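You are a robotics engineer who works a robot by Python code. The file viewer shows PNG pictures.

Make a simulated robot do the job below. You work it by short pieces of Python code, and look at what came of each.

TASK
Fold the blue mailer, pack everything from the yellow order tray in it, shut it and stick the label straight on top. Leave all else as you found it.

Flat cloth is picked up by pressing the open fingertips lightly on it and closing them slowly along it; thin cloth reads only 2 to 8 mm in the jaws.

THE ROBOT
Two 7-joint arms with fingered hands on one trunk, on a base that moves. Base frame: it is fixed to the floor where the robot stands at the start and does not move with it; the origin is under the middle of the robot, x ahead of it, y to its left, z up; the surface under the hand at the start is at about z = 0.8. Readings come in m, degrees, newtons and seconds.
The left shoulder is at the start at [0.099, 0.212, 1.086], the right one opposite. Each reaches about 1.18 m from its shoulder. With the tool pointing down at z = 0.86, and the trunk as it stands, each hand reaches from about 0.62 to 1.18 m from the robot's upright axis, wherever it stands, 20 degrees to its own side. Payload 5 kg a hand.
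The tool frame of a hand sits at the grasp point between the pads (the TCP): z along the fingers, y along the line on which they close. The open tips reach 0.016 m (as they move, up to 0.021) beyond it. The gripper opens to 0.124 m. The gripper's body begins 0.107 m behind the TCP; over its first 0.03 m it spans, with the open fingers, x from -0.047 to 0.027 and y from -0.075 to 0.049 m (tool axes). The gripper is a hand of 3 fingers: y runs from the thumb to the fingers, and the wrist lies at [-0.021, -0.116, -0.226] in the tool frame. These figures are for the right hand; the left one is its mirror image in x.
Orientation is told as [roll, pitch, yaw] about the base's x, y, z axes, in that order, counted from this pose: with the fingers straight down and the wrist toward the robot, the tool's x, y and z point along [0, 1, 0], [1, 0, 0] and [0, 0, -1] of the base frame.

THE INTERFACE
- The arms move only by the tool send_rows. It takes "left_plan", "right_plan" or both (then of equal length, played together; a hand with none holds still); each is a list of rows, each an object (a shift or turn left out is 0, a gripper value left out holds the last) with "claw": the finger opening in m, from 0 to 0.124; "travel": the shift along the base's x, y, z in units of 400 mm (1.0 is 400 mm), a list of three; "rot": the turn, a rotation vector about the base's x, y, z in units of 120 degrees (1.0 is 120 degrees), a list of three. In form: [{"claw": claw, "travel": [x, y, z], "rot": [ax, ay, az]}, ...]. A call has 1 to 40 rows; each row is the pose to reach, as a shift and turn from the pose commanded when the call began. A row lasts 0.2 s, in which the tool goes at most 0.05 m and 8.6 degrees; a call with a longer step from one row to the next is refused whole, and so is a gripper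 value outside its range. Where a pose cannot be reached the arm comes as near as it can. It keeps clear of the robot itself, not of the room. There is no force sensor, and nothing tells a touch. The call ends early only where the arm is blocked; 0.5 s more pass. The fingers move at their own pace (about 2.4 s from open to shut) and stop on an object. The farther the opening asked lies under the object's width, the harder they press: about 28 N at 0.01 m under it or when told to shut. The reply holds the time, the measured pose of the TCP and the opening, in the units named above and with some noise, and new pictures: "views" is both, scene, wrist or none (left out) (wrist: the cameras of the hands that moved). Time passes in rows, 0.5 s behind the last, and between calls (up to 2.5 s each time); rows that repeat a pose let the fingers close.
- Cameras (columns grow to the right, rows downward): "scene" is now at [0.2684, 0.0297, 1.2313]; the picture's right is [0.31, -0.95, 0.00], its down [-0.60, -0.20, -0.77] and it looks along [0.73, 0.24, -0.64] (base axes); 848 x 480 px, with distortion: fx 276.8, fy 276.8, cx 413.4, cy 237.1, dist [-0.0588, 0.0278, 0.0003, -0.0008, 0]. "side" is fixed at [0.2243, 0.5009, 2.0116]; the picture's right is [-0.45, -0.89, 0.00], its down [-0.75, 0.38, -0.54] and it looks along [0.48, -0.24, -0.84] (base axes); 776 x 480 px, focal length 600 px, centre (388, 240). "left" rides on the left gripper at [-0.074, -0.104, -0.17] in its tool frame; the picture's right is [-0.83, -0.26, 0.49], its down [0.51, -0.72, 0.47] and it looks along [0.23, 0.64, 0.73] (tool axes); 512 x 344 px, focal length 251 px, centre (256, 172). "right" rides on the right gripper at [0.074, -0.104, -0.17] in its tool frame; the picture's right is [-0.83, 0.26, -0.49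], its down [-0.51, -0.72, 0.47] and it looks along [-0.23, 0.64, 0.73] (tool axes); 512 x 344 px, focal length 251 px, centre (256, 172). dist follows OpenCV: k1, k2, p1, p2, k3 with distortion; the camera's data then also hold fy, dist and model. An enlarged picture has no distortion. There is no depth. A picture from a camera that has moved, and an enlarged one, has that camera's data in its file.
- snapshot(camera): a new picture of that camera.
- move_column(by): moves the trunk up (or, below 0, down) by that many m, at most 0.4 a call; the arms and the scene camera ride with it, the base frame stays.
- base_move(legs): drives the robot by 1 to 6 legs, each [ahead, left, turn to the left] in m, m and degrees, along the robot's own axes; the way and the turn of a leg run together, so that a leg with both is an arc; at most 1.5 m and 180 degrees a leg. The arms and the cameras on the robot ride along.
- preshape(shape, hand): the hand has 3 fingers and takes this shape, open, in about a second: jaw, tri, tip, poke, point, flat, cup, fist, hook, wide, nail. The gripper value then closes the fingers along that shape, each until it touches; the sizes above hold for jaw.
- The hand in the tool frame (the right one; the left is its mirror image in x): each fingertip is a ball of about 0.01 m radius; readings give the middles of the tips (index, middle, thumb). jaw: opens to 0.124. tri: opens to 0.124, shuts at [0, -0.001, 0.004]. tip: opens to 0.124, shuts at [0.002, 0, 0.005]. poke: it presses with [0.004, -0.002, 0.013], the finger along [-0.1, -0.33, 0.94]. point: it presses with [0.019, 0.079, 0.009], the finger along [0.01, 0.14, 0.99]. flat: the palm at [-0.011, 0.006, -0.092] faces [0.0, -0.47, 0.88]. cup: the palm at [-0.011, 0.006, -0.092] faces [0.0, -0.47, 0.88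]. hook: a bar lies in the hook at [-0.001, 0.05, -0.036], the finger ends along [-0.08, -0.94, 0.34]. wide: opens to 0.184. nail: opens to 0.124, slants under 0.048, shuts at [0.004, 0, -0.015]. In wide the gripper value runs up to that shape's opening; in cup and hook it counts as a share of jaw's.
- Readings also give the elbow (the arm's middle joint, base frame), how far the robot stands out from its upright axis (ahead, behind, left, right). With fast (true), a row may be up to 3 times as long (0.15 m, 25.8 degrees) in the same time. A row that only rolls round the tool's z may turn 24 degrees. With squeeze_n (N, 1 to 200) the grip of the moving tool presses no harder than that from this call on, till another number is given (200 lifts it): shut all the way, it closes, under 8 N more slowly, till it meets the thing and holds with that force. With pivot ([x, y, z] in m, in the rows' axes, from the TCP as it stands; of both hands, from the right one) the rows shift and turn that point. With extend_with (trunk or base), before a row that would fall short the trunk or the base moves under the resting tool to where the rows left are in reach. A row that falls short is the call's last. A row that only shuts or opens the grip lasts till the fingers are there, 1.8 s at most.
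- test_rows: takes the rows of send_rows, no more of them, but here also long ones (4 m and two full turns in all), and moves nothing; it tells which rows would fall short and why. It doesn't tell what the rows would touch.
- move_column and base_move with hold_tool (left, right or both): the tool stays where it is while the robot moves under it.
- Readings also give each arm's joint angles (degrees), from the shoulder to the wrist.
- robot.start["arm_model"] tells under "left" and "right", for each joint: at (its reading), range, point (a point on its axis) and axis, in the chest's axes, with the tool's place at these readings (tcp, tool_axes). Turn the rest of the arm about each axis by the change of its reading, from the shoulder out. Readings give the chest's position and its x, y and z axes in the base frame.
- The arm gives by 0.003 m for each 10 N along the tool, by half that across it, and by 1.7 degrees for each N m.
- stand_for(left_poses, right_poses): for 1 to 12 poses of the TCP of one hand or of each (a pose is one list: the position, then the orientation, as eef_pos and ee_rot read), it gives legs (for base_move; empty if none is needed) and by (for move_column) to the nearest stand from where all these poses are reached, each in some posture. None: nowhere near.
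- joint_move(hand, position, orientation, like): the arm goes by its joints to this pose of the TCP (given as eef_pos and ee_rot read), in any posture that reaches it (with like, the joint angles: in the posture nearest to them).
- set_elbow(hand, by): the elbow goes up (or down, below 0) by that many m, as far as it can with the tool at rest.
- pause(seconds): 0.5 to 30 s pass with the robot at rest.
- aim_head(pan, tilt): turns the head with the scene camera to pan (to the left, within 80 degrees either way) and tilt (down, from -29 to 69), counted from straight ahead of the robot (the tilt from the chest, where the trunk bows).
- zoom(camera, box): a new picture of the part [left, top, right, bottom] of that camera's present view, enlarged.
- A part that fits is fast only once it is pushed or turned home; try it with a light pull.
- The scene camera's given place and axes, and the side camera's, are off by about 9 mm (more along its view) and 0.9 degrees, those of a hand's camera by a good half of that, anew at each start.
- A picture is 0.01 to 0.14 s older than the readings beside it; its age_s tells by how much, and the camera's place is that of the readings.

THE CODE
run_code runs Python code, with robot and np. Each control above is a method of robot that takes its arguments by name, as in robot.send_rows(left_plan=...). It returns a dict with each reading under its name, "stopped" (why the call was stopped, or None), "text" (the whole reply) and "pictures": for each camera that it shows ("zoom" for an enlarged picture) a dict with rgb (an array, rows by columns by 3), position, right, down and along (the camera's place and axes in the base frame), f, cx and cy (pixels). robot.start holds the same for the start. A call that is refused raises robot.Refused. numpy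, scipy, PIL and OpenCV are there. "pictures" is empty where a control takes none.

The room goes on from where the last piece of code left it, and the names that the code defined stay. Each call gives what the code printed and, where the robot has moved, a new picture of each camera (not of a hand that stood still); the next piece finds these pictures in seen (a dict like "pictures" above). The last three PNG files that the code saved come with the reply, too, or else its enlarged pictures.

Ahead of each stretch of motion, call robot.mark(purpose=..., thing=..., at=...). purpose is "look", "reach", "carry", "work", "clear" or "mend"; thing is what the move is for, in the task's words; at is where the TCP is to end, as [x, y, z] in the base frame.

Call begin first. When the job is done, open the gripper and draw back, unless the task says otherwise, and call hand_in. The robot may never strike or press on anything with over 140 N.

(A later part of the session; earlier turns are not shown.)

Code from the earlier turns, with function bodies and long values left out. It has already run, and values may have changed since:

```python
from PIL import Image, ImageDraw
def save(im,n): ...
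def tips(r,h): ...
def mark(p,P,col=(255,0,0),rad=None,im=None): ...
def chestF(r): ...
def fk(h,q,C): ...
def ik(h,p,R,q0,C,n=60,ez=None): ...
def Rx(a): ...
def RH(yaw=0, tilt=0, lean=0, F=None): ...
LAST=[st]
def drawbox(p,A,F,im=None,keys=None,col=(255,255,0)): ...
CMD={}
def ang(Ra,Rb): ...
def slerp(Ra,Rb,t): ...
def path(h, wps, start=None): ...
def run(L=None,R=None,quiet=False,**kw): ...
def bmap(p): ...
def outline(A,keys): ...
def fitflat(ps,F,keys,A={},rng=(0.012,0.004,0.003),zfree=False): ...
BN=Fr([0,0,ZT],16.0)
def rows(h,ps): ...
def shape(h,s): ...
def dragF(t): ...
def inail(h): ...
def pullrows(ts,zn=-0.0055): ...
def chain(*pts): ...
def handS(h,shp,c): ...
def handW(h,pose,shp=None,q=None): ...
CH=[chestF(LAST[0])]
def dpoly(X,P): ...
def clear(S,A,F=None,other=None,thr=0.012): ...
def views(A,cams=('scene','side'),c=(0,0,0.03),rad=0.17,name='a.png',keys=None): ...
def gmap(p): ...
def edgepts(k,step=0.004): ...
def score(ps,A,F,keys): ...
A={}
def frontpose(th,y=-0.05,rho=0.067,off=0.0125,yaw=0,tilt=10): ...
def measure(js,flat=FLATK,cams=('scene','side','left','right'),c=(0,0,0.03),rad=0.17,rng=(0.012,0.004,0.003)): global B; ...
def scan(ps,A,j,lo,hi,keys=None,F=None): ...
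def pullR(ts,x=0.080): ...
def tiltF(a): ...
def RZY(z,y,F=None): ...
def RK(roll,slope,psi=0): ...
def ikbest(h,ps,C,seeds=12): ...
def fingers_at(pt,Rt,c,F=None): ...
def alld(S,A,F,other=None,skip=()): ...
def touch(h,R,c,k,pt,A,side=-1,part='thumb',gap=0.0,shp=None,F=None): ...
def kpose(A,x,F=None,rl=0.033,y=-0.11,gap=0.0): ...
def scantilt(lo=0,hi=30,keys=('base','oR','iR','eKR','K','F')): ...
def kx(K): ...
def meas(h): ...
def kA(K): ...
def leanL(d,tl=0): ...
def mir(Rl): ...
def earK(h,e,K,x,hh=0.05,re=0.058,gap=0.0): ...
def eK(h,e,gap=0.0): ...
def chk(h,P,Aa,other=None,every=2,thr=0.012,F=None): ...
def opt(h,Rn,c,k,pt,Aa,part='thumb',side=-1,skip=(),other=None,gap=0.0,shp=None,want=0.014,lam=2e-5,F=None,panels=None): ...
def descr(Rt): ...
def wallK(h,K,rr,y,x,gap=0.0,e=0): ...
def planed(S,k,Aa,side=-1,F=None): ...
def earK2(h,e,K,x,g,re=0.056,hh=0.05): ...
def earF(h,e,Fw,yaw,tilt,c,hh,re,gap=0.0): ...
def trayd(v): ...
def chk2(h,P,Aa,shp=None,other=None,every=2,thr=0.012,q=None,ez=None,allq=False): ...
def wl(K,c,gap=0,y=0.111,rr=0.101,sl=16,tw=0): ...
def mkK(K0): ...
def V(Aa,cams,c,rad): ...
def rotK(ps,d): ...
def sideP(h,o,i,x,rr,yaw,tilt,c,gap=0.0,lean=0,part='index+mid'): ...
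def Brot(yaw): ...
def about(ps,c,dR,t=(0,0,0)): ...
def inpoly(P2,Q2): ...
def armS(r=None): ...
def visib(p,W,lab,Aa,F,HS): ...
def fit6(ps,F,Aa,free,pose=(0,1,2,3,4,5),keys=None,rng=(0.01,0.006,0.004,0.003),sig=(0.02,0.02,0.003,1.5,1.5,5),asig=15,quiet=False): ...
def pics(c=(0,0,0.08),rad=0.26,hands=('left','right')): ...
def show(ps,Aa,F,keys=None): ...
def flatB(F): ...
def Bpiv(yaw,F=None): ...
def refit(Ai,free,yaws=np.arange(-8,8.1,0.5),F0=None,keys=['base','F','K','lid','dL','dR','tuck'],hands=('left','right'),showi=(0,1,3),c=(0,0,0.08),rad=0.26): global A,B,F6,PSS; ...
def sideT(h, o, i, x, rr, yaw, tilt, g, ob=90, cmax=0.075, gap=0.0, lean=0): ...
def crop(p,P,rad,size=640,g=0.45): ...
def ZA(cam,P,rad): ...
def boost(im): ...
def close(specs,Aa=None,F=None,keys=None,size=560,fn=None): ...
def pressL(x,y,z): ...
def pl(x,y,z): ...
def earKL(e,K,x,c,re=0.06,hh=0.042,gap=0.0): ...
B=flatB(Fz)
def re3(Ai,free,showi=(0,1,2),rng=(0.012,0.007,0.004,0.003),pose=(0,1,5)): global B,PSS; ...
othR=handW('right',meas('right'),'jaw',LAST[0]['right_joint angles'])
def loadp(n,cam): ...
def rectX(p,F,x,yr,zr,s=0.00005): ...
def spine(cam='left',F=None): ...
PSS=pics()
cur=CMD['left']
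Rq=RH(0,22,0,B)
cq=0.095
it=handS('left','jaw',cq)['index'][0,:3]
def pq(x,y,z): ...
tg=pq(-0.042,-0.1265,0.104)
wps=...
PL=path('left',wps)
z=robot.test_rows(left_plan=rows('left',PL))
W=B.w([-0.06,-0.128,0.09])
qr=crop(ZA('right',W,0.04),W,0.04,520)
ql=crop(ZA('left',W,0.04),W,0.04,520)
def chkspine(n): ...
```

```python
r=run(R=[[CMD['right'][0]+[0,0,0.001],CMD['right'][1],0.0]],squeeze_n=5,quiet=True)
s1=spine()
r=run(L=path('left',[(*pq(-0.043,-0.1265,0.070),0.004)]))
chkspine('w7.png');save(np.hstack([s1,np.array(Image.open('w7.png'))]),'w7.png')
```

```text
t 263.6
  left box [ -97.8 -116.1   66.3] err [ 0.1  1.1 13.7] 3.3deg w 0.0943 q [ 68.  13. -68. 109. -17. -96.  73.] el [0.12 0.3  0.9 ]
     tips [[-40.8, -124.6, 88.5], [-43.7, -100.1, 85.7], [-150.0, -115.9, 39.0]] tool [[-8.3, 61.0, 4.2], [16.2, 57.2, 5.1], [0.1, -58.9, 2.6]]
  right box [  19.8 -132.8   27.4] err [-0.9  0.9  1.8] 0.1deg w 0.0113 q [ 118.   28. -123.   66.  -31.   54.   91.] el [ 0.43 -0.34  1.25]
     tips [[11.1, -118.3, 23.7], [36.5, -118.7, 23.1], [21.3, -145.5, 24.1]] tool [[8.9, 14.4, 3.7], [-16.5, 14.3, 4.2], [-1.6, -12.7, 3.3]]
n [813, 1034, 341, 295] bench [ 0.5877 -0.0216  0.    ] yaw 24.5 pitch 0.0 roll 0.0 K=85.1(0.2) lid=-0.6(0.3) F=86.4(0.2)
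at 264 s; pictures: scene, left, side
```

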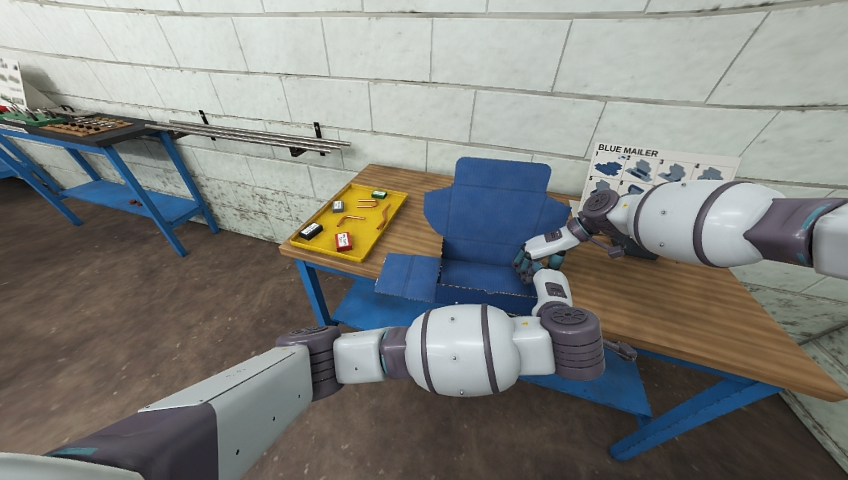

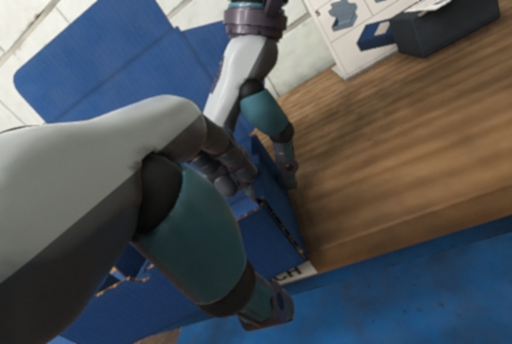

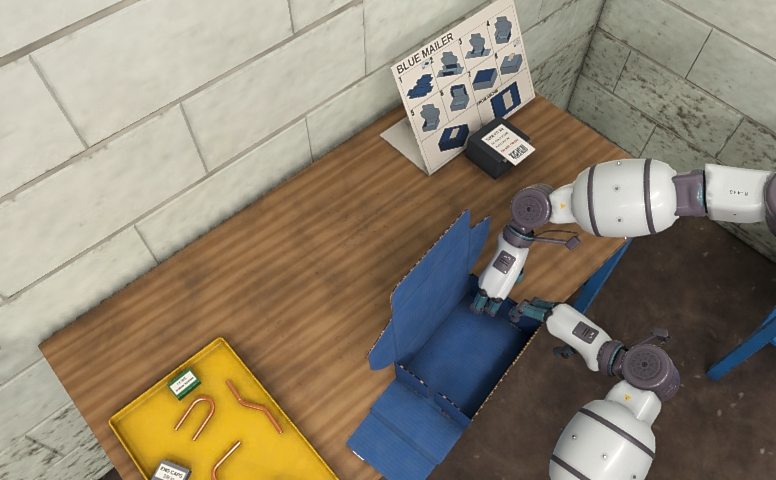

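View /workdir/runs/start0/w7.png

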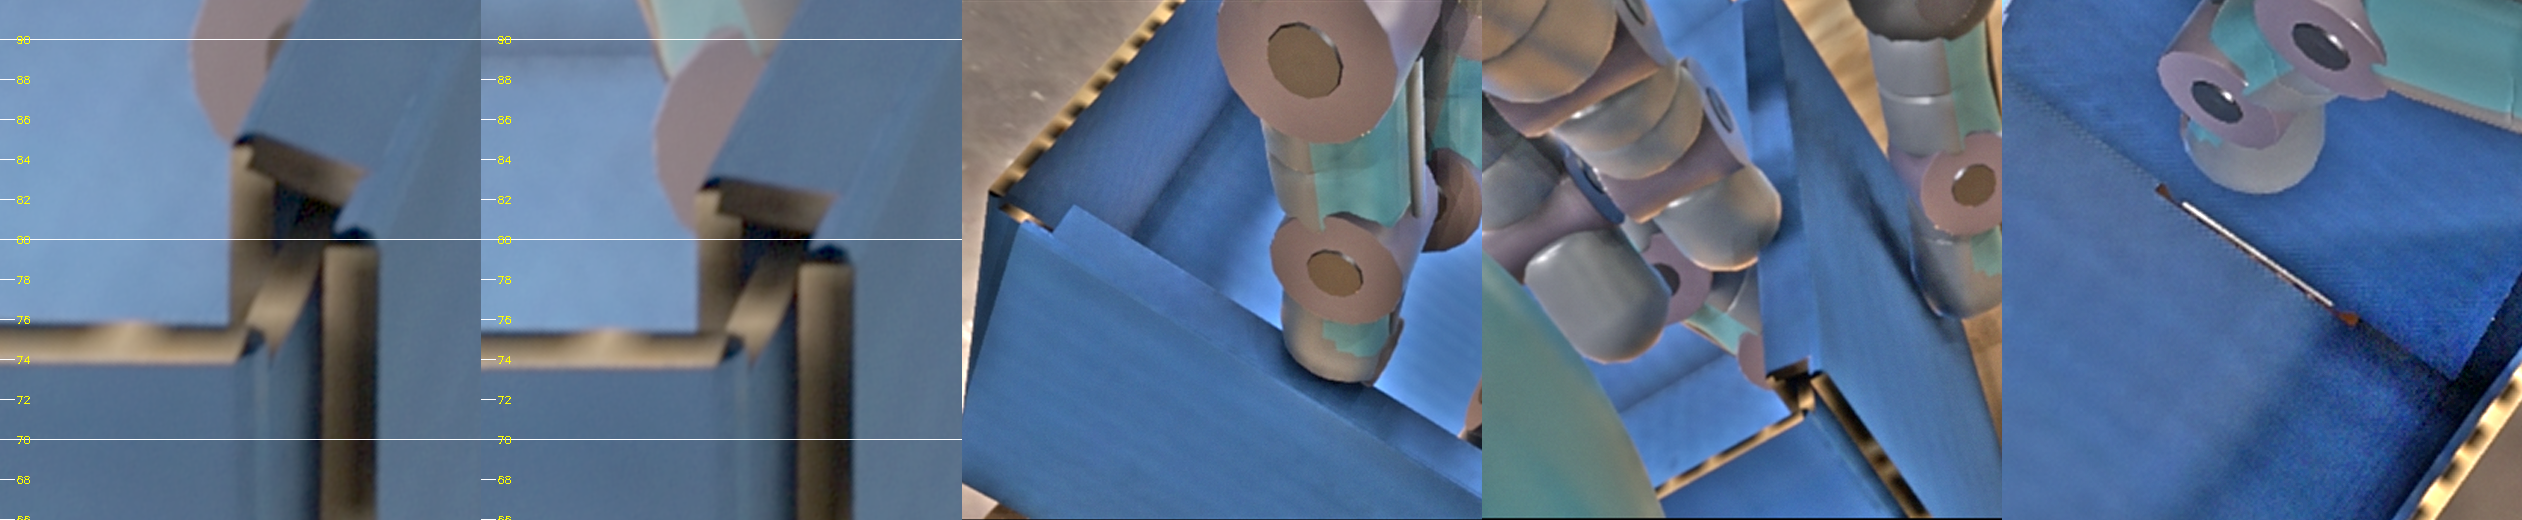

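```python
import inspect
chkspine('c0.png')
print(LAST[0]['text'][:1500])
```

```text
n [814, 1036, 339, 295] bench [ 0.5877 -0.0216  0.    ] yaw 24.6 pitch 0.0 roll 0.0 K=85.1(0.2) lid=-0.6(0.3) F=86.4(0.2)
t: 263.6
left_eef_pos: [0.5298, -0.0047, 0.8685]
left_ee_rot: [-1.1, -25.1, 24.5]
left_gripper_width: 0.0943
left_shape: jaw
left_fingertips: [[-0.0083, 0.061, 0.0042], [0.0162, 0.0572, 0.0051], [0.0001, -0.0589, 0.0026]]
left_joint angles: [67.5, 13.2, -68.3, 109.0, -16.6, -95.5, 72.8]
left_elbow: [0.1234, 0.3003, 0.9031]
right_eef_pos: [0.6437, 0.0291, 0.8296]
right_ee_rot: [0.1, 0.1, 113.9]
right_gripper_width: 0.0113
right_shape: jaw
right_fingertips: [[0.0089, 0.0144, 0.0037], [-0.0165, 0.0143, 0.0042], [-0.0016, -0.0127, 0.0033]]
right_joint angles: [118.3, 28.5, -122.6, 65.6, -31.1, 53.7, 91.3]
right_elbow: [0.4255, -0.3429, 1.2478]
left joints allow a turn about the tool's z of: [200.0, -70.0]
trunk travel left (down, up): [-0.445, 0.119]
robot x, y, heading: [-0.1769, -0.0853, 16.2]
stands out: [0.913, 0.26, 0.366, 0.508]
chest position: [-0.1298, -0.0701, 1.2601]
chest axes: [[0.8634, 0.249, -0.4388], [-0.2774, 0.9608, -0.0006], [0.4214, 0.1222, 0.8986]]
head pan, tilt: [18.2, 39.4]
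at 264 s; pictures: none, as the robot has not moved
```

View /workdir/runs/start0/c0.png

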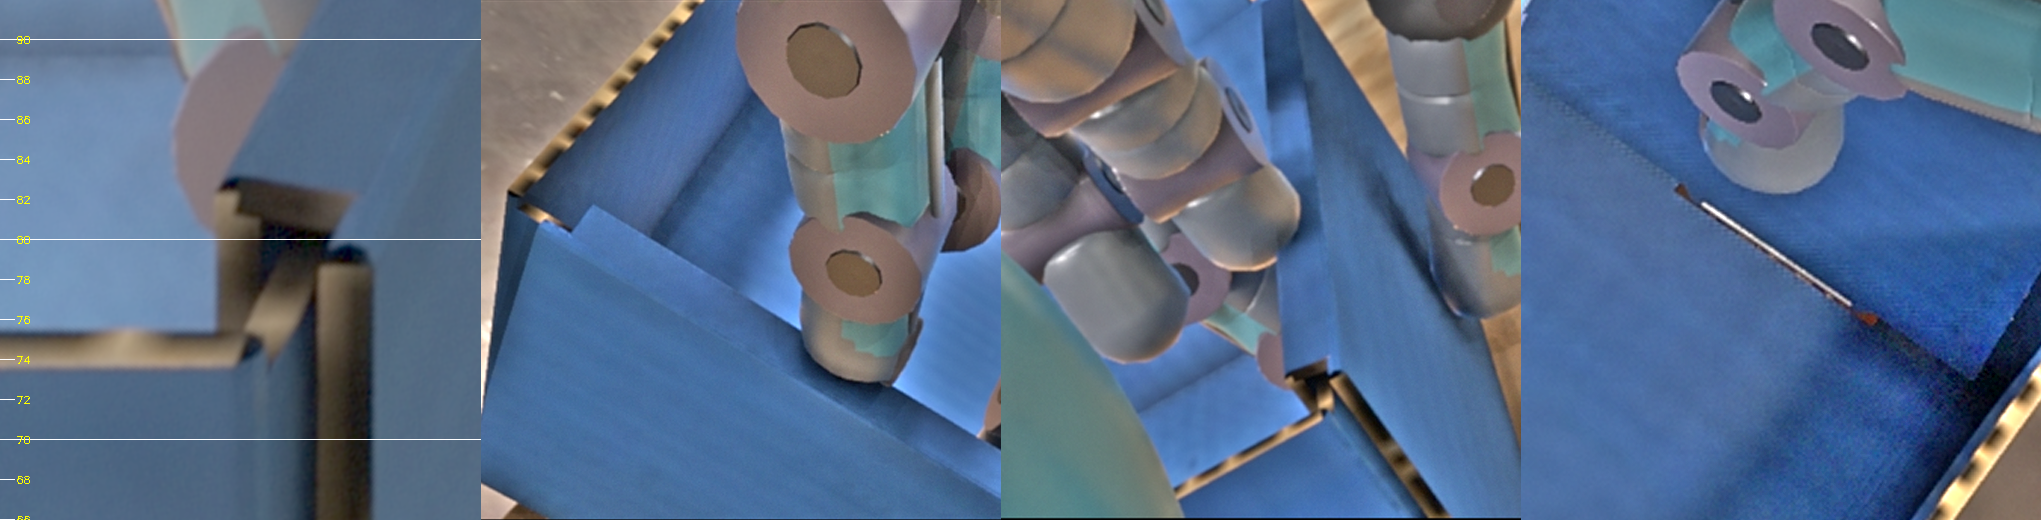

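```python
P=pq(-0.043,-0.1268,0.066)
robot.mark(purpose='work',thing='right inner wall of the mailer: press its tabs home',at=[float(v) for v in P[0]])
r=run(L=path('left',[(P[0],P[1],P[2],0.002)]))
print(r['text'][:300]); print([k for k in r.keys()])
print('err',np.round((np.array(r['left_eef_pos'])-CMD['left'][0])@B.R*1000,1))
chkspine('c1.png')
```

```text
t 264.7
  left box [ -96.7 -117.5   67. ] err [ 1.2  0.  18.4] 4.2deg w 0.0939 q [ 67.  13. -68. 109. -18. -95.  73.] el [0.12 0.3  0.9 ]
     tips [[-41.4, -126.0, 90.0], [-42.9, -101.2, 87.2], [-148.5, -117.6, 38.8]] tool [[-8.6, 59.7, 3.7], [16.2, 57.2, 5.1], [0.1, -58.9, 2.6]]
  right box [  19.6 -132.8   27.5] err [-1.1  0.9  1.9] 0.1deg w 0.0114 q [ 118.   28. -123.   66.  -31.   54.   91.] el [ 0.43 -0.34  1.25]
     tips [[10.9, -118.3, 23.8], [36.3, -118.7, 23.2], [21.1, -145.5, 24.2]] tool [[8.9, 14.4, 3.7], [-16.5, 14.3, 4.2], [-1.6, -12.7, 3.3]]
t: 264.7
left_eef_pos: [0.5314, -0.0055, 0.8692]
left_ee_rot: [-1.3, -26.0, 24.8]
left_gripper_width: 0.0939
left_shape: jaw
left_fingertips: [[-0.0086, 0.0597, 0.0037], [0.0162, 0.0572, 0.0051], [0.0001, -0.0589, 0.0026]]
left_joint angles: [67.3, 13.3, -68.5, 108.9, -17.6, -95.0, 73.2]
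left_elbow:
['stopped', 'text', 't', 'left_eef_pos', 'left_ee_rot', 'left_gripper_width', 'left_shape', 'left_fingertips', 'left_joint angles', 'left_elbow', 'right_eef_pos', 'right_ee_rot', 'right_gripper_width', 'right_shape', 'right_fingertips', 'right_joint angles', 'right_elbow', "left joints allow a turn about the tool's z of", 'trunk travel left (down, up)', 'robot x, y, heading', 'stands out', 'chest position', 'chest axes', 'head pan, tilt', 'pictures']
err [ 1.2  0.  18.4]
n [820, 1022, 250, 295] bench [ 0.5877 -0.0218  0.    ] yaw 24.5 pitch 0.0 roll 0.0 K=85.1(0.2) lid=-0.8(0.3) F=86.3(0.2)
at 265 s; pictures: scene, side
```

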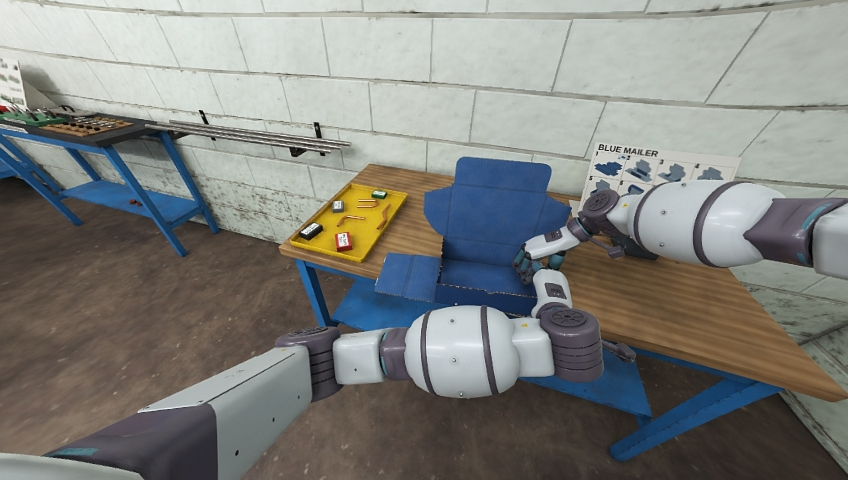

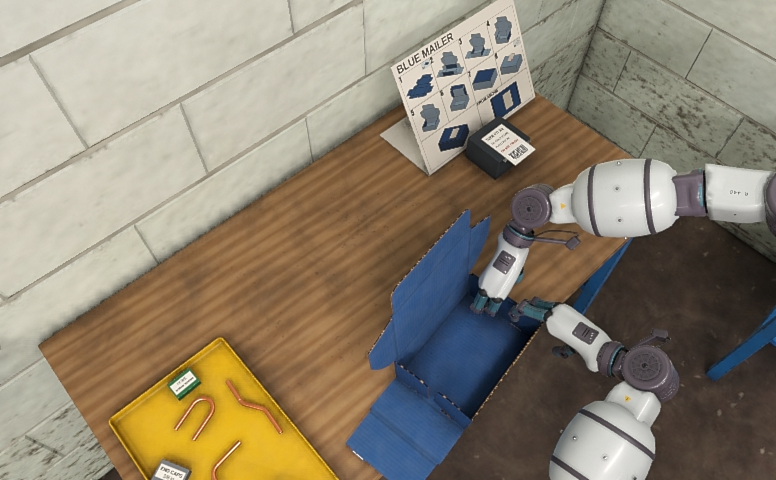

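View /workdir/runs/start0/c1.png

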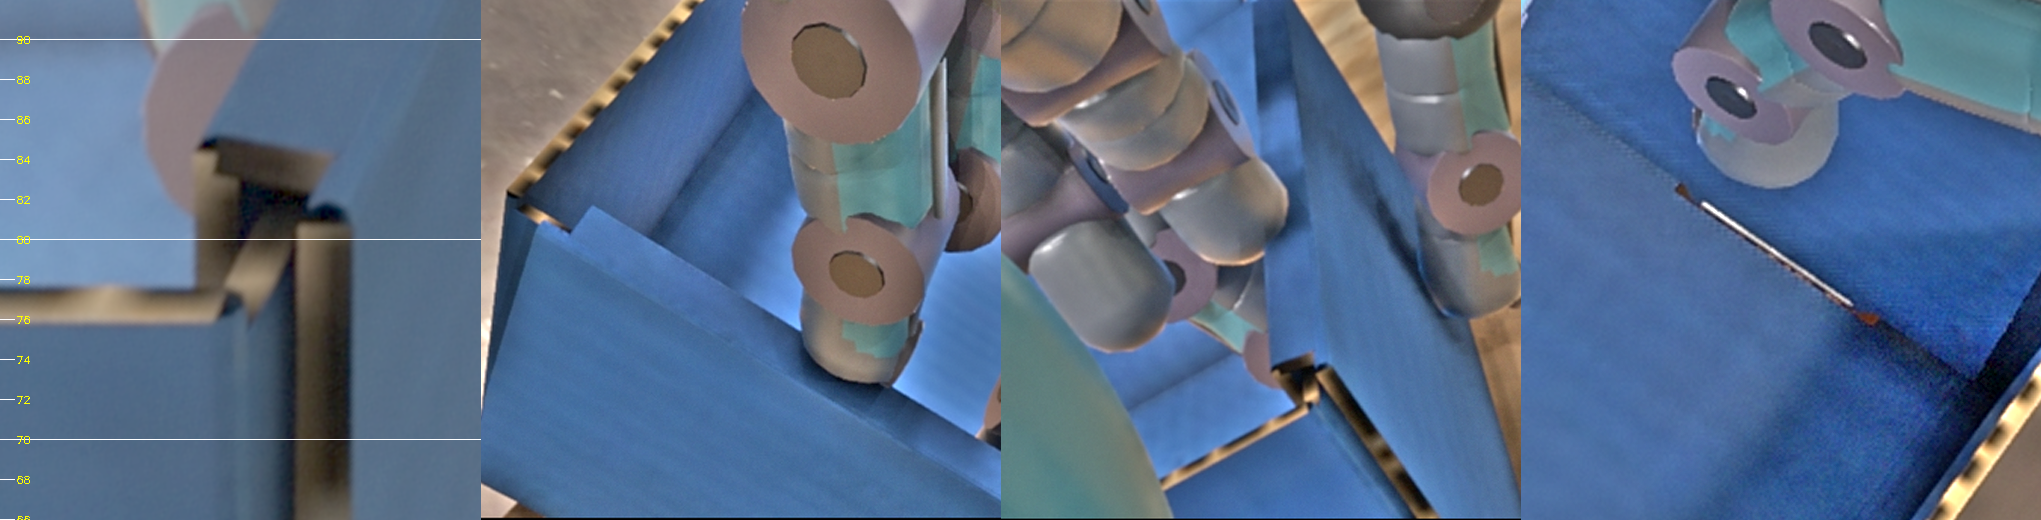

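```python
ims=[]
for x in(-0.046,0.046):
    W=B.w([x,-0.126,0]);acc=[]
    for k in range(3):
        q=crop(ZA('side',W,0.03),W,0.028,700);acc.append(q['rgb'].astype(float))
    ims.append(boost(np.mean(acc,0).astype(np.uint8)))
W=B.w([0.0,-0.126,0.02]);q=crop(ZA('scene',W,0.09),W,0.09,700);ims.append(boost(q['rgb']))
save(np.hstack(ims),'c2.png')
```

```text
at 265 s; pictures: none, as the robot has not moved
```

View /workdir/runs/start0/c2.png

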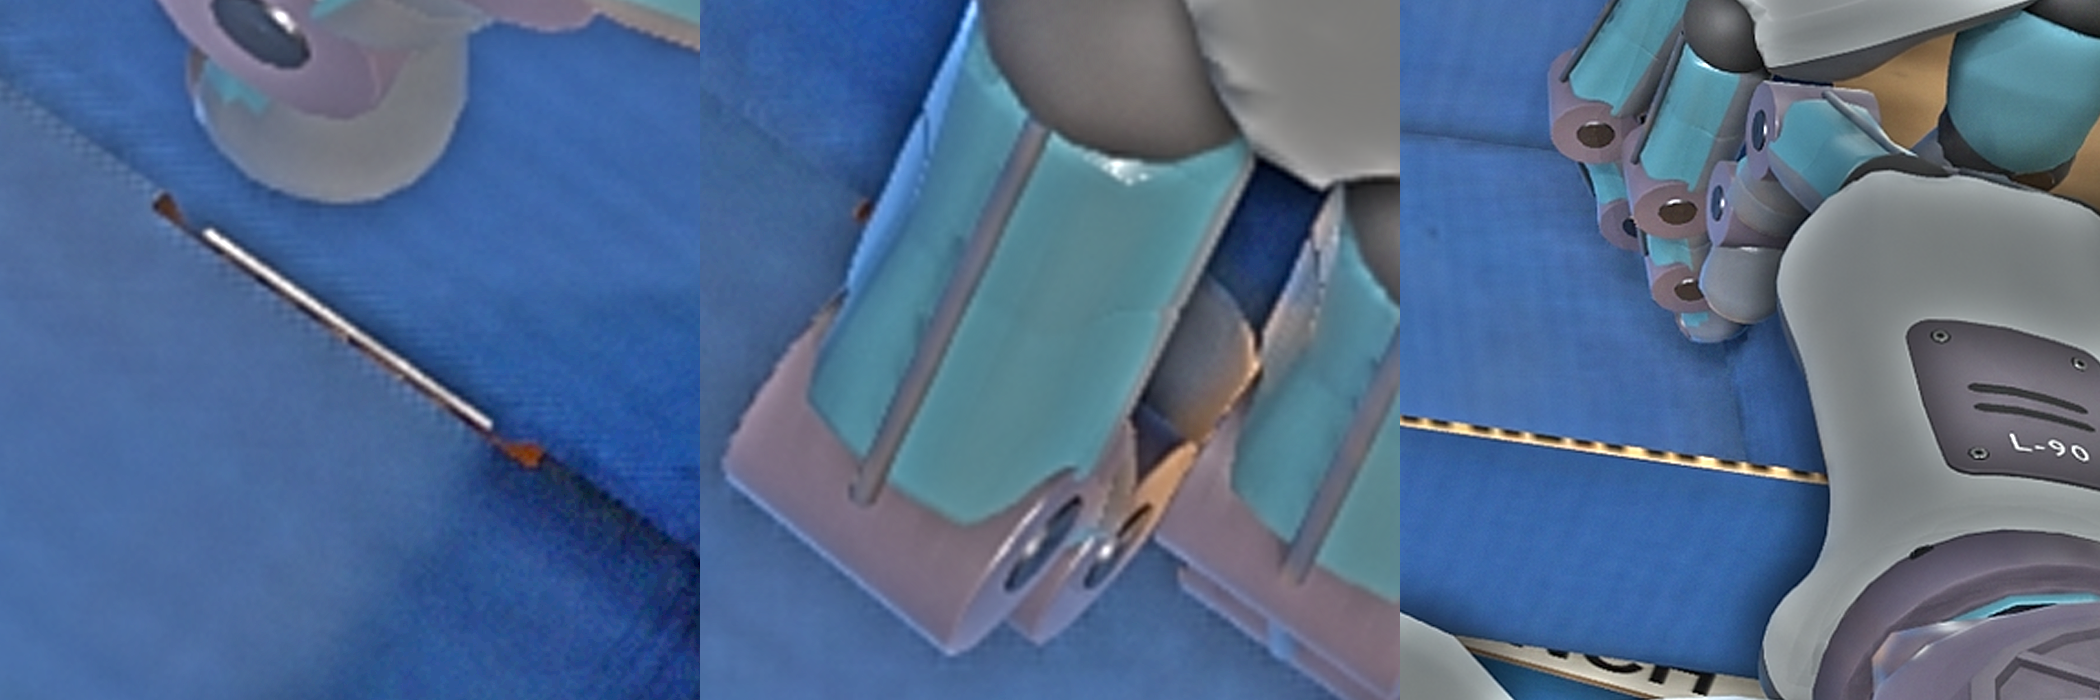

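```python
robot.mark(purpose='work',thing='right inner wall of the mailer: press it out against the ears',at=[float(v) for v in CMD['right'][0]])
r=run(R=[[CMD['right'][0],CMD['right'][1],0.0]],squeeze_n=18)
chkspine('c3.png')
```

```text
t 265.4
  left box [ -96.3 -117.3   67.4] err [ 1.6  0.2 18.8] 4.2deg w 0.0938 q [ 67.  13. -68. 109. -18. -95.  73.] el [0.12 0.3  0.9 ]
     tips [[-41.0, -125.3, 88.5], [-42.5, -101.0, 87.5], [-148.1, -117.6, 39.2]] tool [[-8.1, 58.9, 5.5], [16.2, 57.2, 5.1], [0.1, -58.9, 2.6]]
  right box [  19.7 -132.9   27.4] err [-1.1  0.8  1.8] 0.1deg w 0.0096 q [ 118.   29. -123.   66.  -31.   54.   91.] el [ 0.43 -0.34  1.25]
     tips [[12.2, -121.2, 23.2], [35.7, -119.9, 24.6], [20.4, -145.1, 24.8]] tool [[7.6, 11.6, 4.2], [-15.8, 13.3, 2.8], [-0.9, -12.1, 2.6]]
n [837, 1029, 265, 293] bench [ 0.5875 -0.0216  0.    ] yaw 24.6 pitch 0.0 roll 0.0 K=85.1(0.2) lid=-0.7(0.3) F=86.5(0.2)
at 265 s; pictures: scene, side
```

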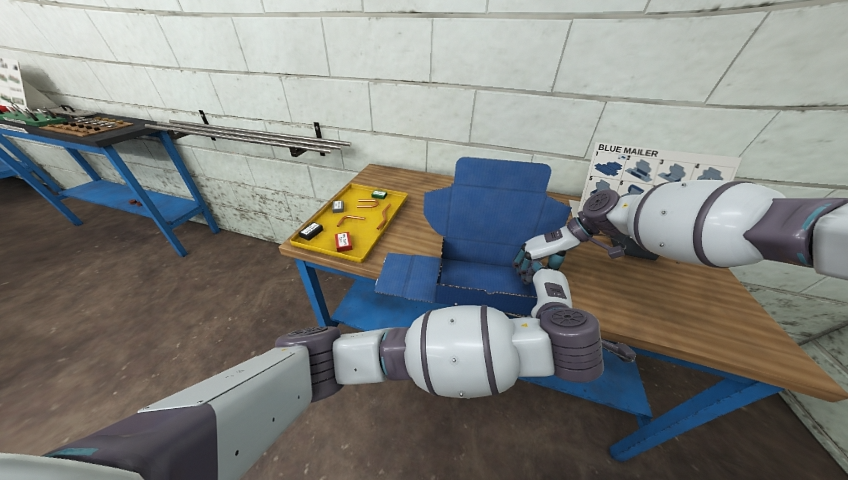

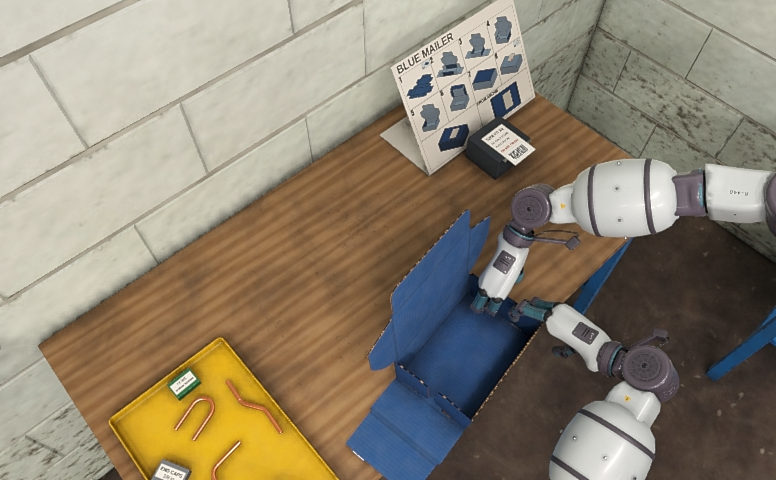

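View /workdir/runs/start0/c3.png

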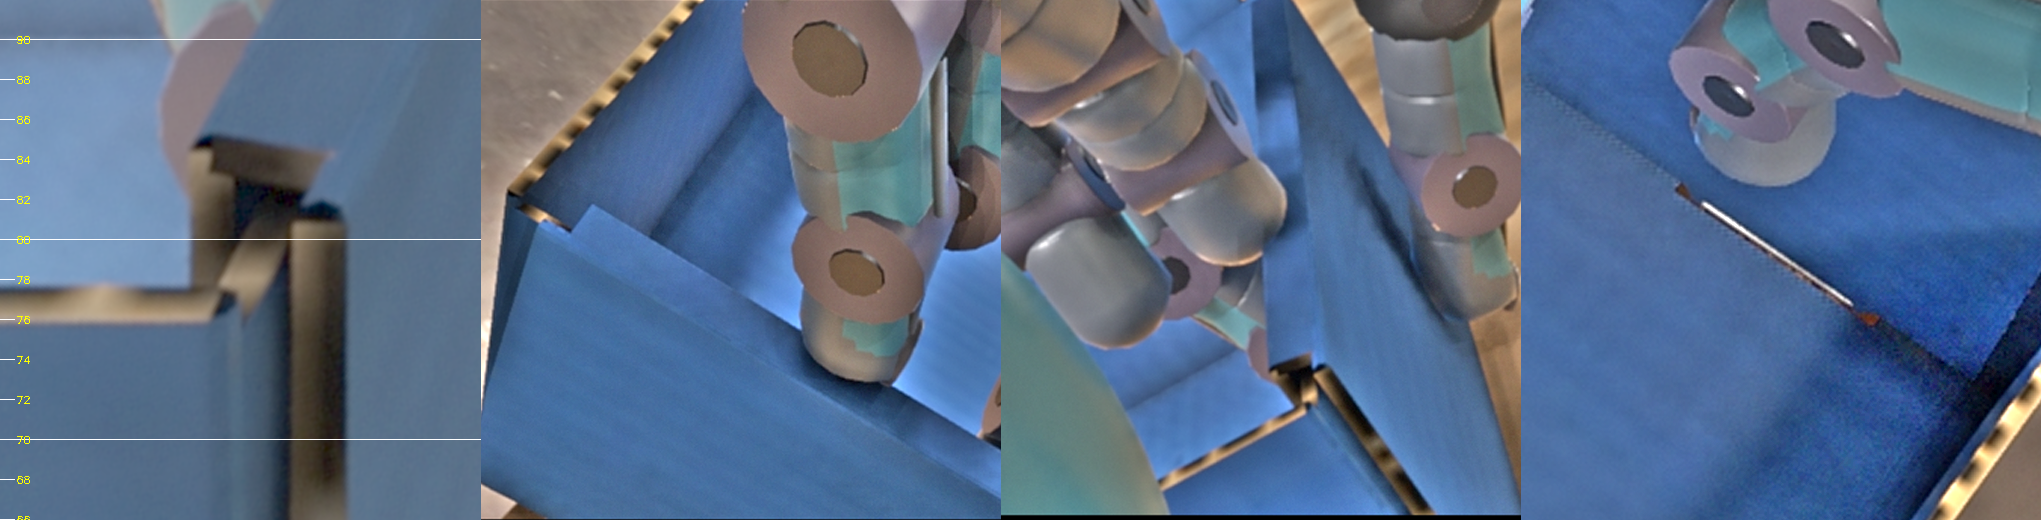

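```python
P=pq(-0.043,-0.1268,0.098)
robot.mark(purpose='clear',thing='right inner wall of the mailer: ease off to check the tabs',at=[float(v) for v in P[0]])
Lp=[list(CMD['left'])]*3+path('left',[(P[0],P[1],P[2],0.007)])
Rp=[[CMD['right'][0],CMD['right'][1],0.022]]*len(Lp)
r=run(L=Lp[2:],R=Rp[2:])
chkspine('c4.png')
```

```text
t 268.6
  left box [ -95.1 -117.3   78.5] err [ 2.8  0.2 -2.1] 0.2deg w 0.0939 q [ 69.  12. -66. 109. -13. -98.  70.] el [0.13 0.3  0.91]
     tips [[-40.1, -125.6, 96.0], [-40.0, -101.7, 95.3], [-148.6, -116.7, 53.9]] tool [[-7.7, 57.6, 4.5], [16.2, 57.2, 5.1], [0.1, -58.9, 2.6]]
  right box [  19.8 -134.3   25.1] err [-0.9 -0.6 -0.5] 0.1deg w 0.0199 q [ 118.   29. -123.   66.  -31.   54.   91.] el [ 0.42 -0.34  1.25]
     tips [[11.5, -114.4, 20.3], [35.9, -114.4, 19.8], [19.4, -155.5, 20.9]] tool [[8.5, 19.8, 4.8], [-15.9, 20.1, 5.3], [0.1, -21.2, 4.2]]
n [569, 718, 277, 212] bench [ 0.5812 -0.025   0.    ] yaw 22.8 pitch 0.0 roll 0.0 K=84.5(0.3) lid=0.4(0.4) F=85.1(0.2)
at 269 s; pictures: scene, right, left, side
```

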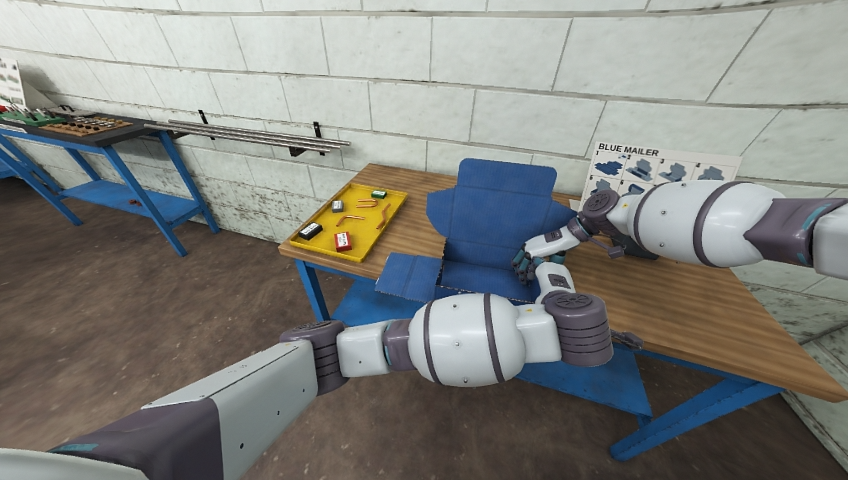

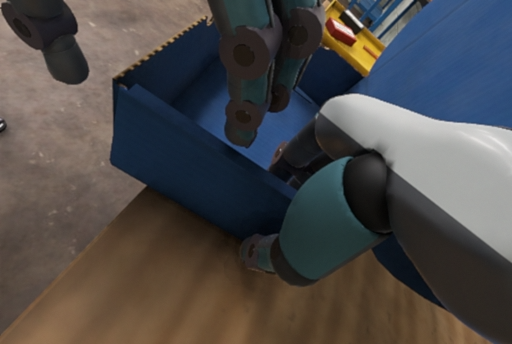

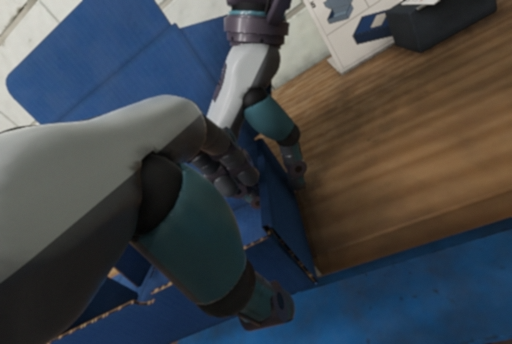

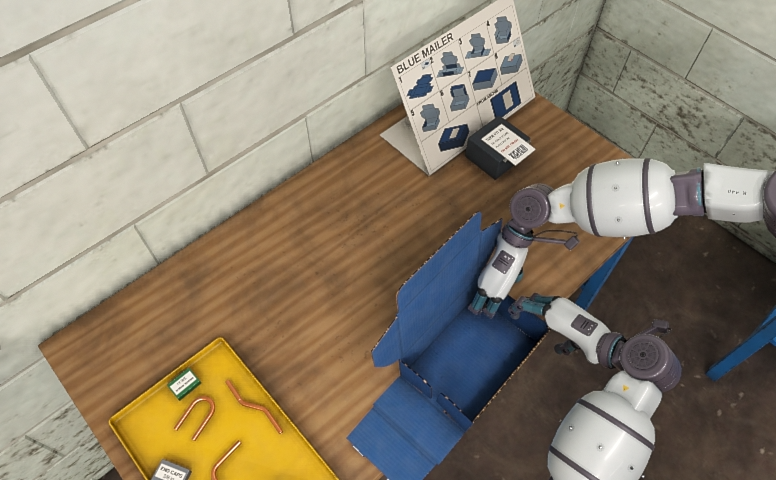

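View /workdir/runs/start0/c4.png

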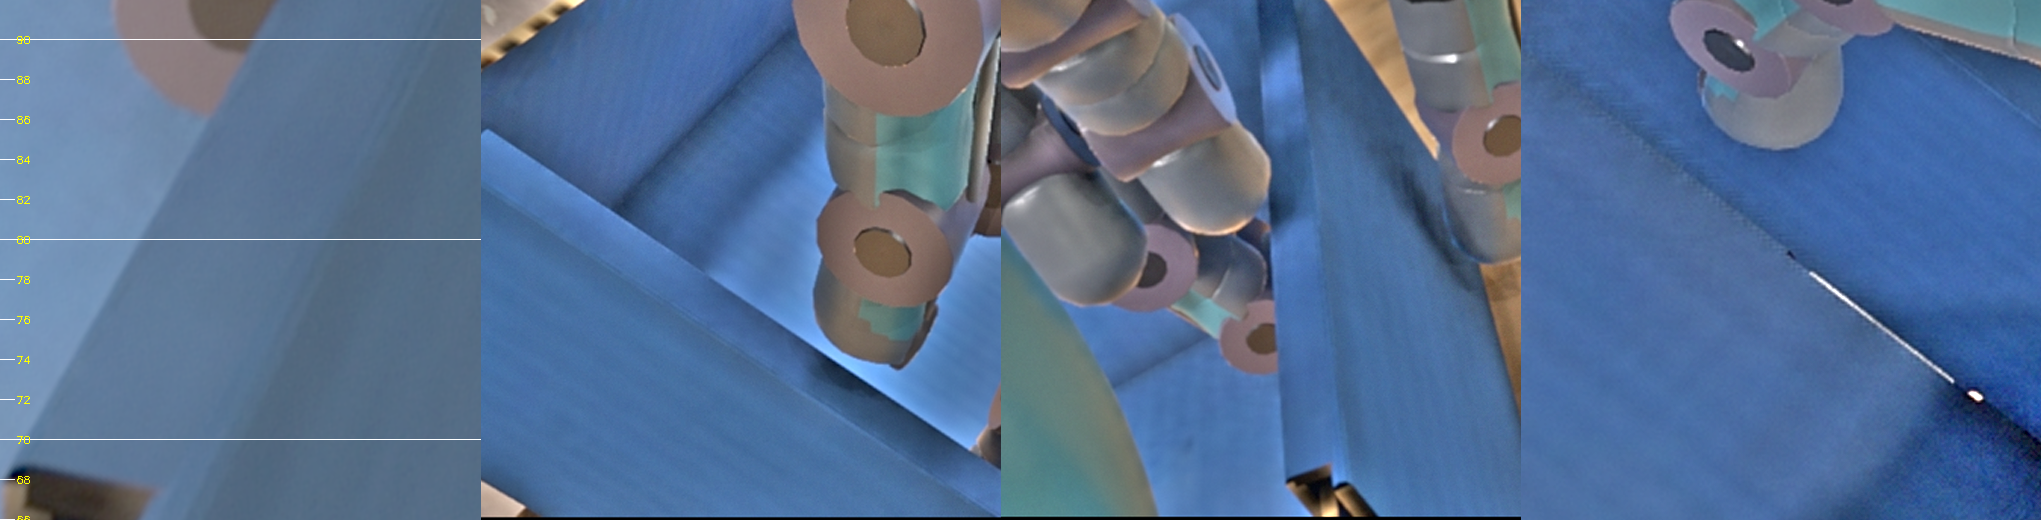

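```python
refit(dict(A),['K','lid','F','oL'],F0=B)
print(B.yaw,BN.l(B.o) if hasattr(B,'o') else None)
chkspine('c5.png')
```

```text
n [685, 992, 374, 308] bench [ 0.5768 -0.0267  0.0019] yaw 21.4 pitch -0.6 roll -0.1 K=85.6(0.2) lid=-1.9(0.3) F=86.8(0.2) oL=-0.5(0.3)
v65.png
left tips [[-21.0, -123.0, 94.0], [-22.0, -99.0, 93.0], [-130.0, -120.0, 53.0]] w 0.0939 err [ 2.8  0.3 -2.1]
right tips [[29.0, -109.0, 18.0], [54.0, -108.0, 17.0], [39.0, -150.0, 18.0]] w 0.0199 err [-0.9 -0.7 -0.5]
21.363671566585094 [ 0.5768 -0.0267  0.    ]
n [676, 997, 377, 319] bench [ 0.5769 -0.0265  0.    ] yaw 21.3 pitch 0.0 roll 0.0 K=85.6(0.2) lid=-1.2(0.3) F=86.2(0.2)
at 269 s; pictures: none, as the robot has not moved
```

View /workdir/runs/start0/c5.png

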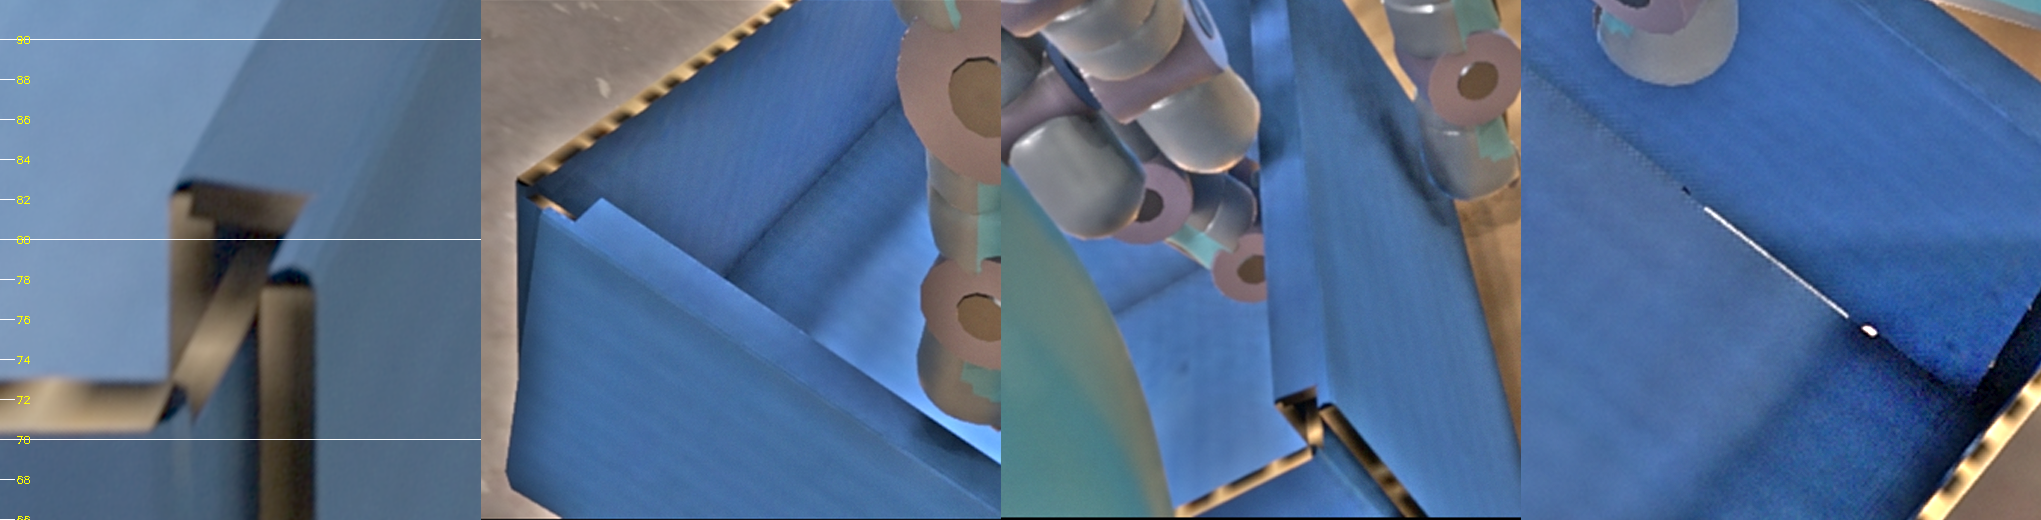

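```python
CH[0]=chestF(LAST[0])
A['iR']=180;A['oR']=90;A['oL']=0;A['iL']=0
print(robot.start['arm_model']['left'][ 'joints'] if 'joints' in robot.start['arm_model']['left'] else {k:v for k,v in robot.start['arm_model']['left'].items()})
```

```text
{'at': [44.66, 66.11, 26.14, 131.86, 71.39, -100.52, 29.06], 'range': [[-66.0, 170.0], [-23.0, 147.0], [-147.0, 147.0], [2.0, 144.0], [-164.0, 164.0], [-115.0, 115.0], [-172.0, 172.0]], 'point': [[0.02, 0.1279, 0.0], [0.02, 0.2117, 0.0], [0.0608, 0.343, -0.0413], [0.1689, 0.6555, -0.1049], [0.1956, 0.6168, 0.0331], [0.2181, 0.4735, 0.2961], [0.2707, 0.4735, 0.2801]], 'axis': [[0.0, -1.0, 0.0], [0.7113, 0.0, 0.7029], [-0.2847, -0.9143, 0.2881], [0.8903, -0.3636, -0.2741], [-0.0747, 0.4772, -0.8756], [-0.1415, -0.8743, -0.4644], [-0.9569, 0.0006, 0.2905]], 'slides': [False, False, False, False, False, False, False], 'tcp': [0.4445, 0.452, 0.1821], 'tool_axes': [[0.0005, 1.0, -0.0005], [0.8079, -0.0001, 0.5894], [0.5894, -0.0007, -0.8079]], 'ax': array([[ 0.    , -1.    ,  0.    ],
       [ 0.7113,  0.    ,  0.7029],
       [-0.2847, -0.9143,  0.2881],
       [ 0.8903, -0.3636, -0.2741],
       [-0.0747,  0.4772, -0.8756],
       [-0.1415, -0.8743, -0.4644],
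       [-0.9569,  0.0006,  0.2905]]), 'pt': array([[ 0.02  ,  0.1279,  0.    ],
       [ 0.02  ,  0.2117,  0.    ],
       [ 0.0608,  0.343 , -0.0413],
       [ 0.1689,  0.6555, -0.1049],
       [ 0.1956,  0.6168,  0.0331],
       [ 0.2181,  0.4735,  0.2961],
       [ 0.2707,  0.4735,  0.2801]]), 'rg': array([[ -66.,  170.],
       [ -23.,  147.],
       [-147.,  147.],
       [   2.,  144.],
       [-164.,  164.],
       [-115.,  115.],
       [-172.,  172.]])}
at 269 s; pictures: none, as the robot has not moved
```

```python
h='left'
S1=[sideP(h,0,0,-0.052,0.14,38,76,0.07,0.010),
    sideP(h,15,2,-0.048,0.14,42,75,0.07),
    sideP(h,30,5,-0.04,0.142,50,73,0.07),
    sideP(h,45,8,-0.025,0.145,60,71,0.068),
    sideP(h,60,10,-0.005,0.148,70,68,0.065),
    sideP(h,75,13,0.012,0.151,80,64,0.06),
    sideP(h,87,15,0.025,0.154,87,60,0.055)]
for p,a in S1: print(np.round(B.l(p[0])*1000),np.round(BN.l(p[0])*1000))
p0=CMD[h]
w1=B.w([-0.17,-0.06,0.115]);w2=B.w([-0.22,0.17,0.05]);pre=S1[0][0][0]+B.d([-0.07,0.0,-0.012])
P1=path(h,[(w1,RH(-12,24,0,B),0.085,0.045),(w2,RH(-38,48,0,B),0.075,0.045),(B.w([-0.17,0.28,-0.04]),RH(-38,70,0,B),0.07,0.045),(S1[0][0][0]+B.d([-0.025,0,-0.006]),S1[0][0][1],0.07,0.035),(S1[0][0][0],None,None,0.02)])
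oth=handW('right',meas('right'),'jaw',q=LAST[0]['right_joint angles'])
q=chk2(h,P1,A,'jaw',other=oth,every=1,allq=True)
print('---')
q2=chk2(h,[p for p,a in S1],[a for p,a in S1],'jaw',other=oth,every=1,q=q,allq=True)
```

```text
[-59. 289. -75.] [491. 255. -75.]
[-54. 290. -22.] [496. 257. -22.]
[-45. 279.  22.] [506. 247.  22.]
[-27. 259.  60.] [526. 229.  60.]
[ -4. 231.  90.] [551. 203.  90.]
[ 17. 194. 113.] [575. 168. 113.]
[ 32. 160. 124.] [594. 135. 124.]
0 [ 65  16 -64 117 -13 -96  65] el0.90  
1 [ 62  19 -62 124 -13 -95  61] el0.88  
2 [ 59  22 -60 130 -12 -93  57] el0.88  
3 [ 54  30 -59 135 -13 -82  57] el0.88  
4 [ 50  39 -58 137 -15 -71  60] el0.90  
5 [ 45  48 -56 138 -18 -58  65] el0.93  
6 [ 39  56 -52 138 -26 -45  72] el0.97  
7 [ 29  61 -45 136 -38 -32  84] el1.00  
8 [ 14  62 -30 132 -59 -18 102] el1.01  
9 [   9   59  -25  125 -101  -17  141] el0.99  
10 [  24   67  -47  118 -109  -36  154] el1.04  
11 [  36   68  -64  110 -114  -49  161] el1.05  
12 [  48   67  -79  101 -116  -62  166] el1.05  
13 [  58   64  -90   95 -113  -67  168] el1.05  
14 [  65   60  -99   89 -111  -73  170] el1.04  
15 [  70   56 -105   82 -108  -78  172] el1.03 IKERR 0.003 
16 [  73   55 -108   81 -106  -78  172] el1.04 IKERR 0.006 index2-iL:9 mid2-iL:11
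17 [  75   54 -110   80 -105  -79  172] el1.04 IKERR 0.010 index2-iL:0 mid-bench:8 mid2-iL:8 index-iL:11 mid-iL:11
---
0 [  75   54 -111   80 -105  -79  172] el1.04 IKERR 0.009 index2-iL:0 mid-bench:8 mid2-iL:8 index-iL:11 mid-iL:11
1 [  84   58 -117   86 -106  -76  172] el1.09 IKERR 0.022 index2-iL:-3 index-iL:1 mid-iL:7 mid2-iL:7
2 [ 100   57 -133   88 -106  -76  172] el1.15 IKERR 0.056 index-iL:1 index2-iL:1 mid-iL:10 mid2-iL:10
3 [ 115   50 -147   86 -105  -80  172] el1.21 IKERR 0.105 index-iL:1 index2-iL:6 thumb-bench:10 mid-iL:11
4 [ 120   46 -147   83 -110  -80  172] el1.25 IKERR 0.173 index-iL:1 mid-iL:9 TRAY-wrist:20
5 [ 125   40 -147   79 -114  -80  172] el1.28 IKERR 0.236 index-iL:1 mid-iL:5 TRAY-wrist:28
6 [ 127   35 -147   75 -116  -80  172] el1.30 IKERR 0.277 index-iL:1 mid-iL:2
at 269 s; pictures: none, as the robot has not moved
```

```python
def jpath(h,qs,c0,c1,stp=0.045,deg=8.0):
    # dense joint path through the postures qs, cut into rows
    from scipy.interpolate import PchipInterpolator
    qs=np.array(qs,float);d=np.r_[0,np.cumsum(np.linalg.norm(np.diff(qs,axis=0),axis=1))];f=PchipInterpolator(d/d[-1],qs)
    ts=np.linspace(0,1,600);PP=[fk(h,f(t),CH[0])[:2] for t in ts];out=[];last=PP[0];Q=[]
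    for i in range(1,len(ts)):
        nx=PP[min(i+1,len(ts)-1)]
        if i==len(ts)-1 or np.linalg.norm(nx[0]-last[0])>stp or ang(nx[1],last[1])>deg:
            out.append([PP[i][0],PP[i][1],c0+(c1-c0)*ts[i]]);last=PP[i];Q.append(f(ts[i]))
    return out,Q
h='left';q0=np.array(LAST[0]['left_joint angles'])
qsc,er,pts=ik(h,S1[0][0][0],S1[0][0][1],[60,55,-90,90,70,75,-5],CH[0]);print(np.round(qsc),er,pts[3])
q2=chk2(h,[p for p,a in S1],[a for p,a in S1],'jaw',other=oth,every=1,q=qsc,allq=True)
for ez in(0.85,0.95,1.05):
    qq,er,pts=ik(h,S1[0][0][0],S1[0][0][1],qsc,CH[0],ez=ez);print(ez,np.round(qq),er,pts[3])
```

```text
[ 57.  55. -83.  80.  61.  68.  -2.] 4.689251701279392e-16 [-0.12    0.5408  0.9964]
0 [ 56  55 -81  80  60  68  -2] el0.99  index2-iL:0 mid-bench:8 mid2-iL:8 index-iL:11 mid-iL:11
1 [ 59  60 -80  86  58  63   2] el1.03  index2-iL:-3 index-iL:1 mid-iL:7 mid2-iL:7
2 [ 64  63 -80  88  50  58  13] el1.06  index-iL:1 index2-iL:1 mid-iL:10 mid2-iL:10
3 [ 71  62 -82  86  39  57  27] el1.08  index-iL:1 index2-iL:6 thumb-bench:10 mid-iL:11
4 [ 79  59 -84  81  28  58  42] el1.09  index-iL:1 mid-iL:9 TRAY-wrist:20
5 [ 86  54 -87  75  17  61  54] el1.10  index-iL:1 mid-iL:5 TRAY-wrist:28
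6 [ 91  48 -88  69   9  64  62] el1.11  index-iL:1 mid-iL:2
0.85 [ 35.  49. -46.  80.  37.  56.  10.] 2.6881740310546285e-16 [-0.1903  0.4884  0.9251]
0.95 [ 48.  54. -68.  80.  53.  63.   1.] 2.7334042055987667e-16 [-0.1484  0.5265  0.9716]
1.05 [ 61.  56. -89.  80.  64.  70.  -3.] 3.8487705206566333e-16 [-0.1073  0.5452  1.0064]
at 269 s; pictures: none, as the robot has not moved
```

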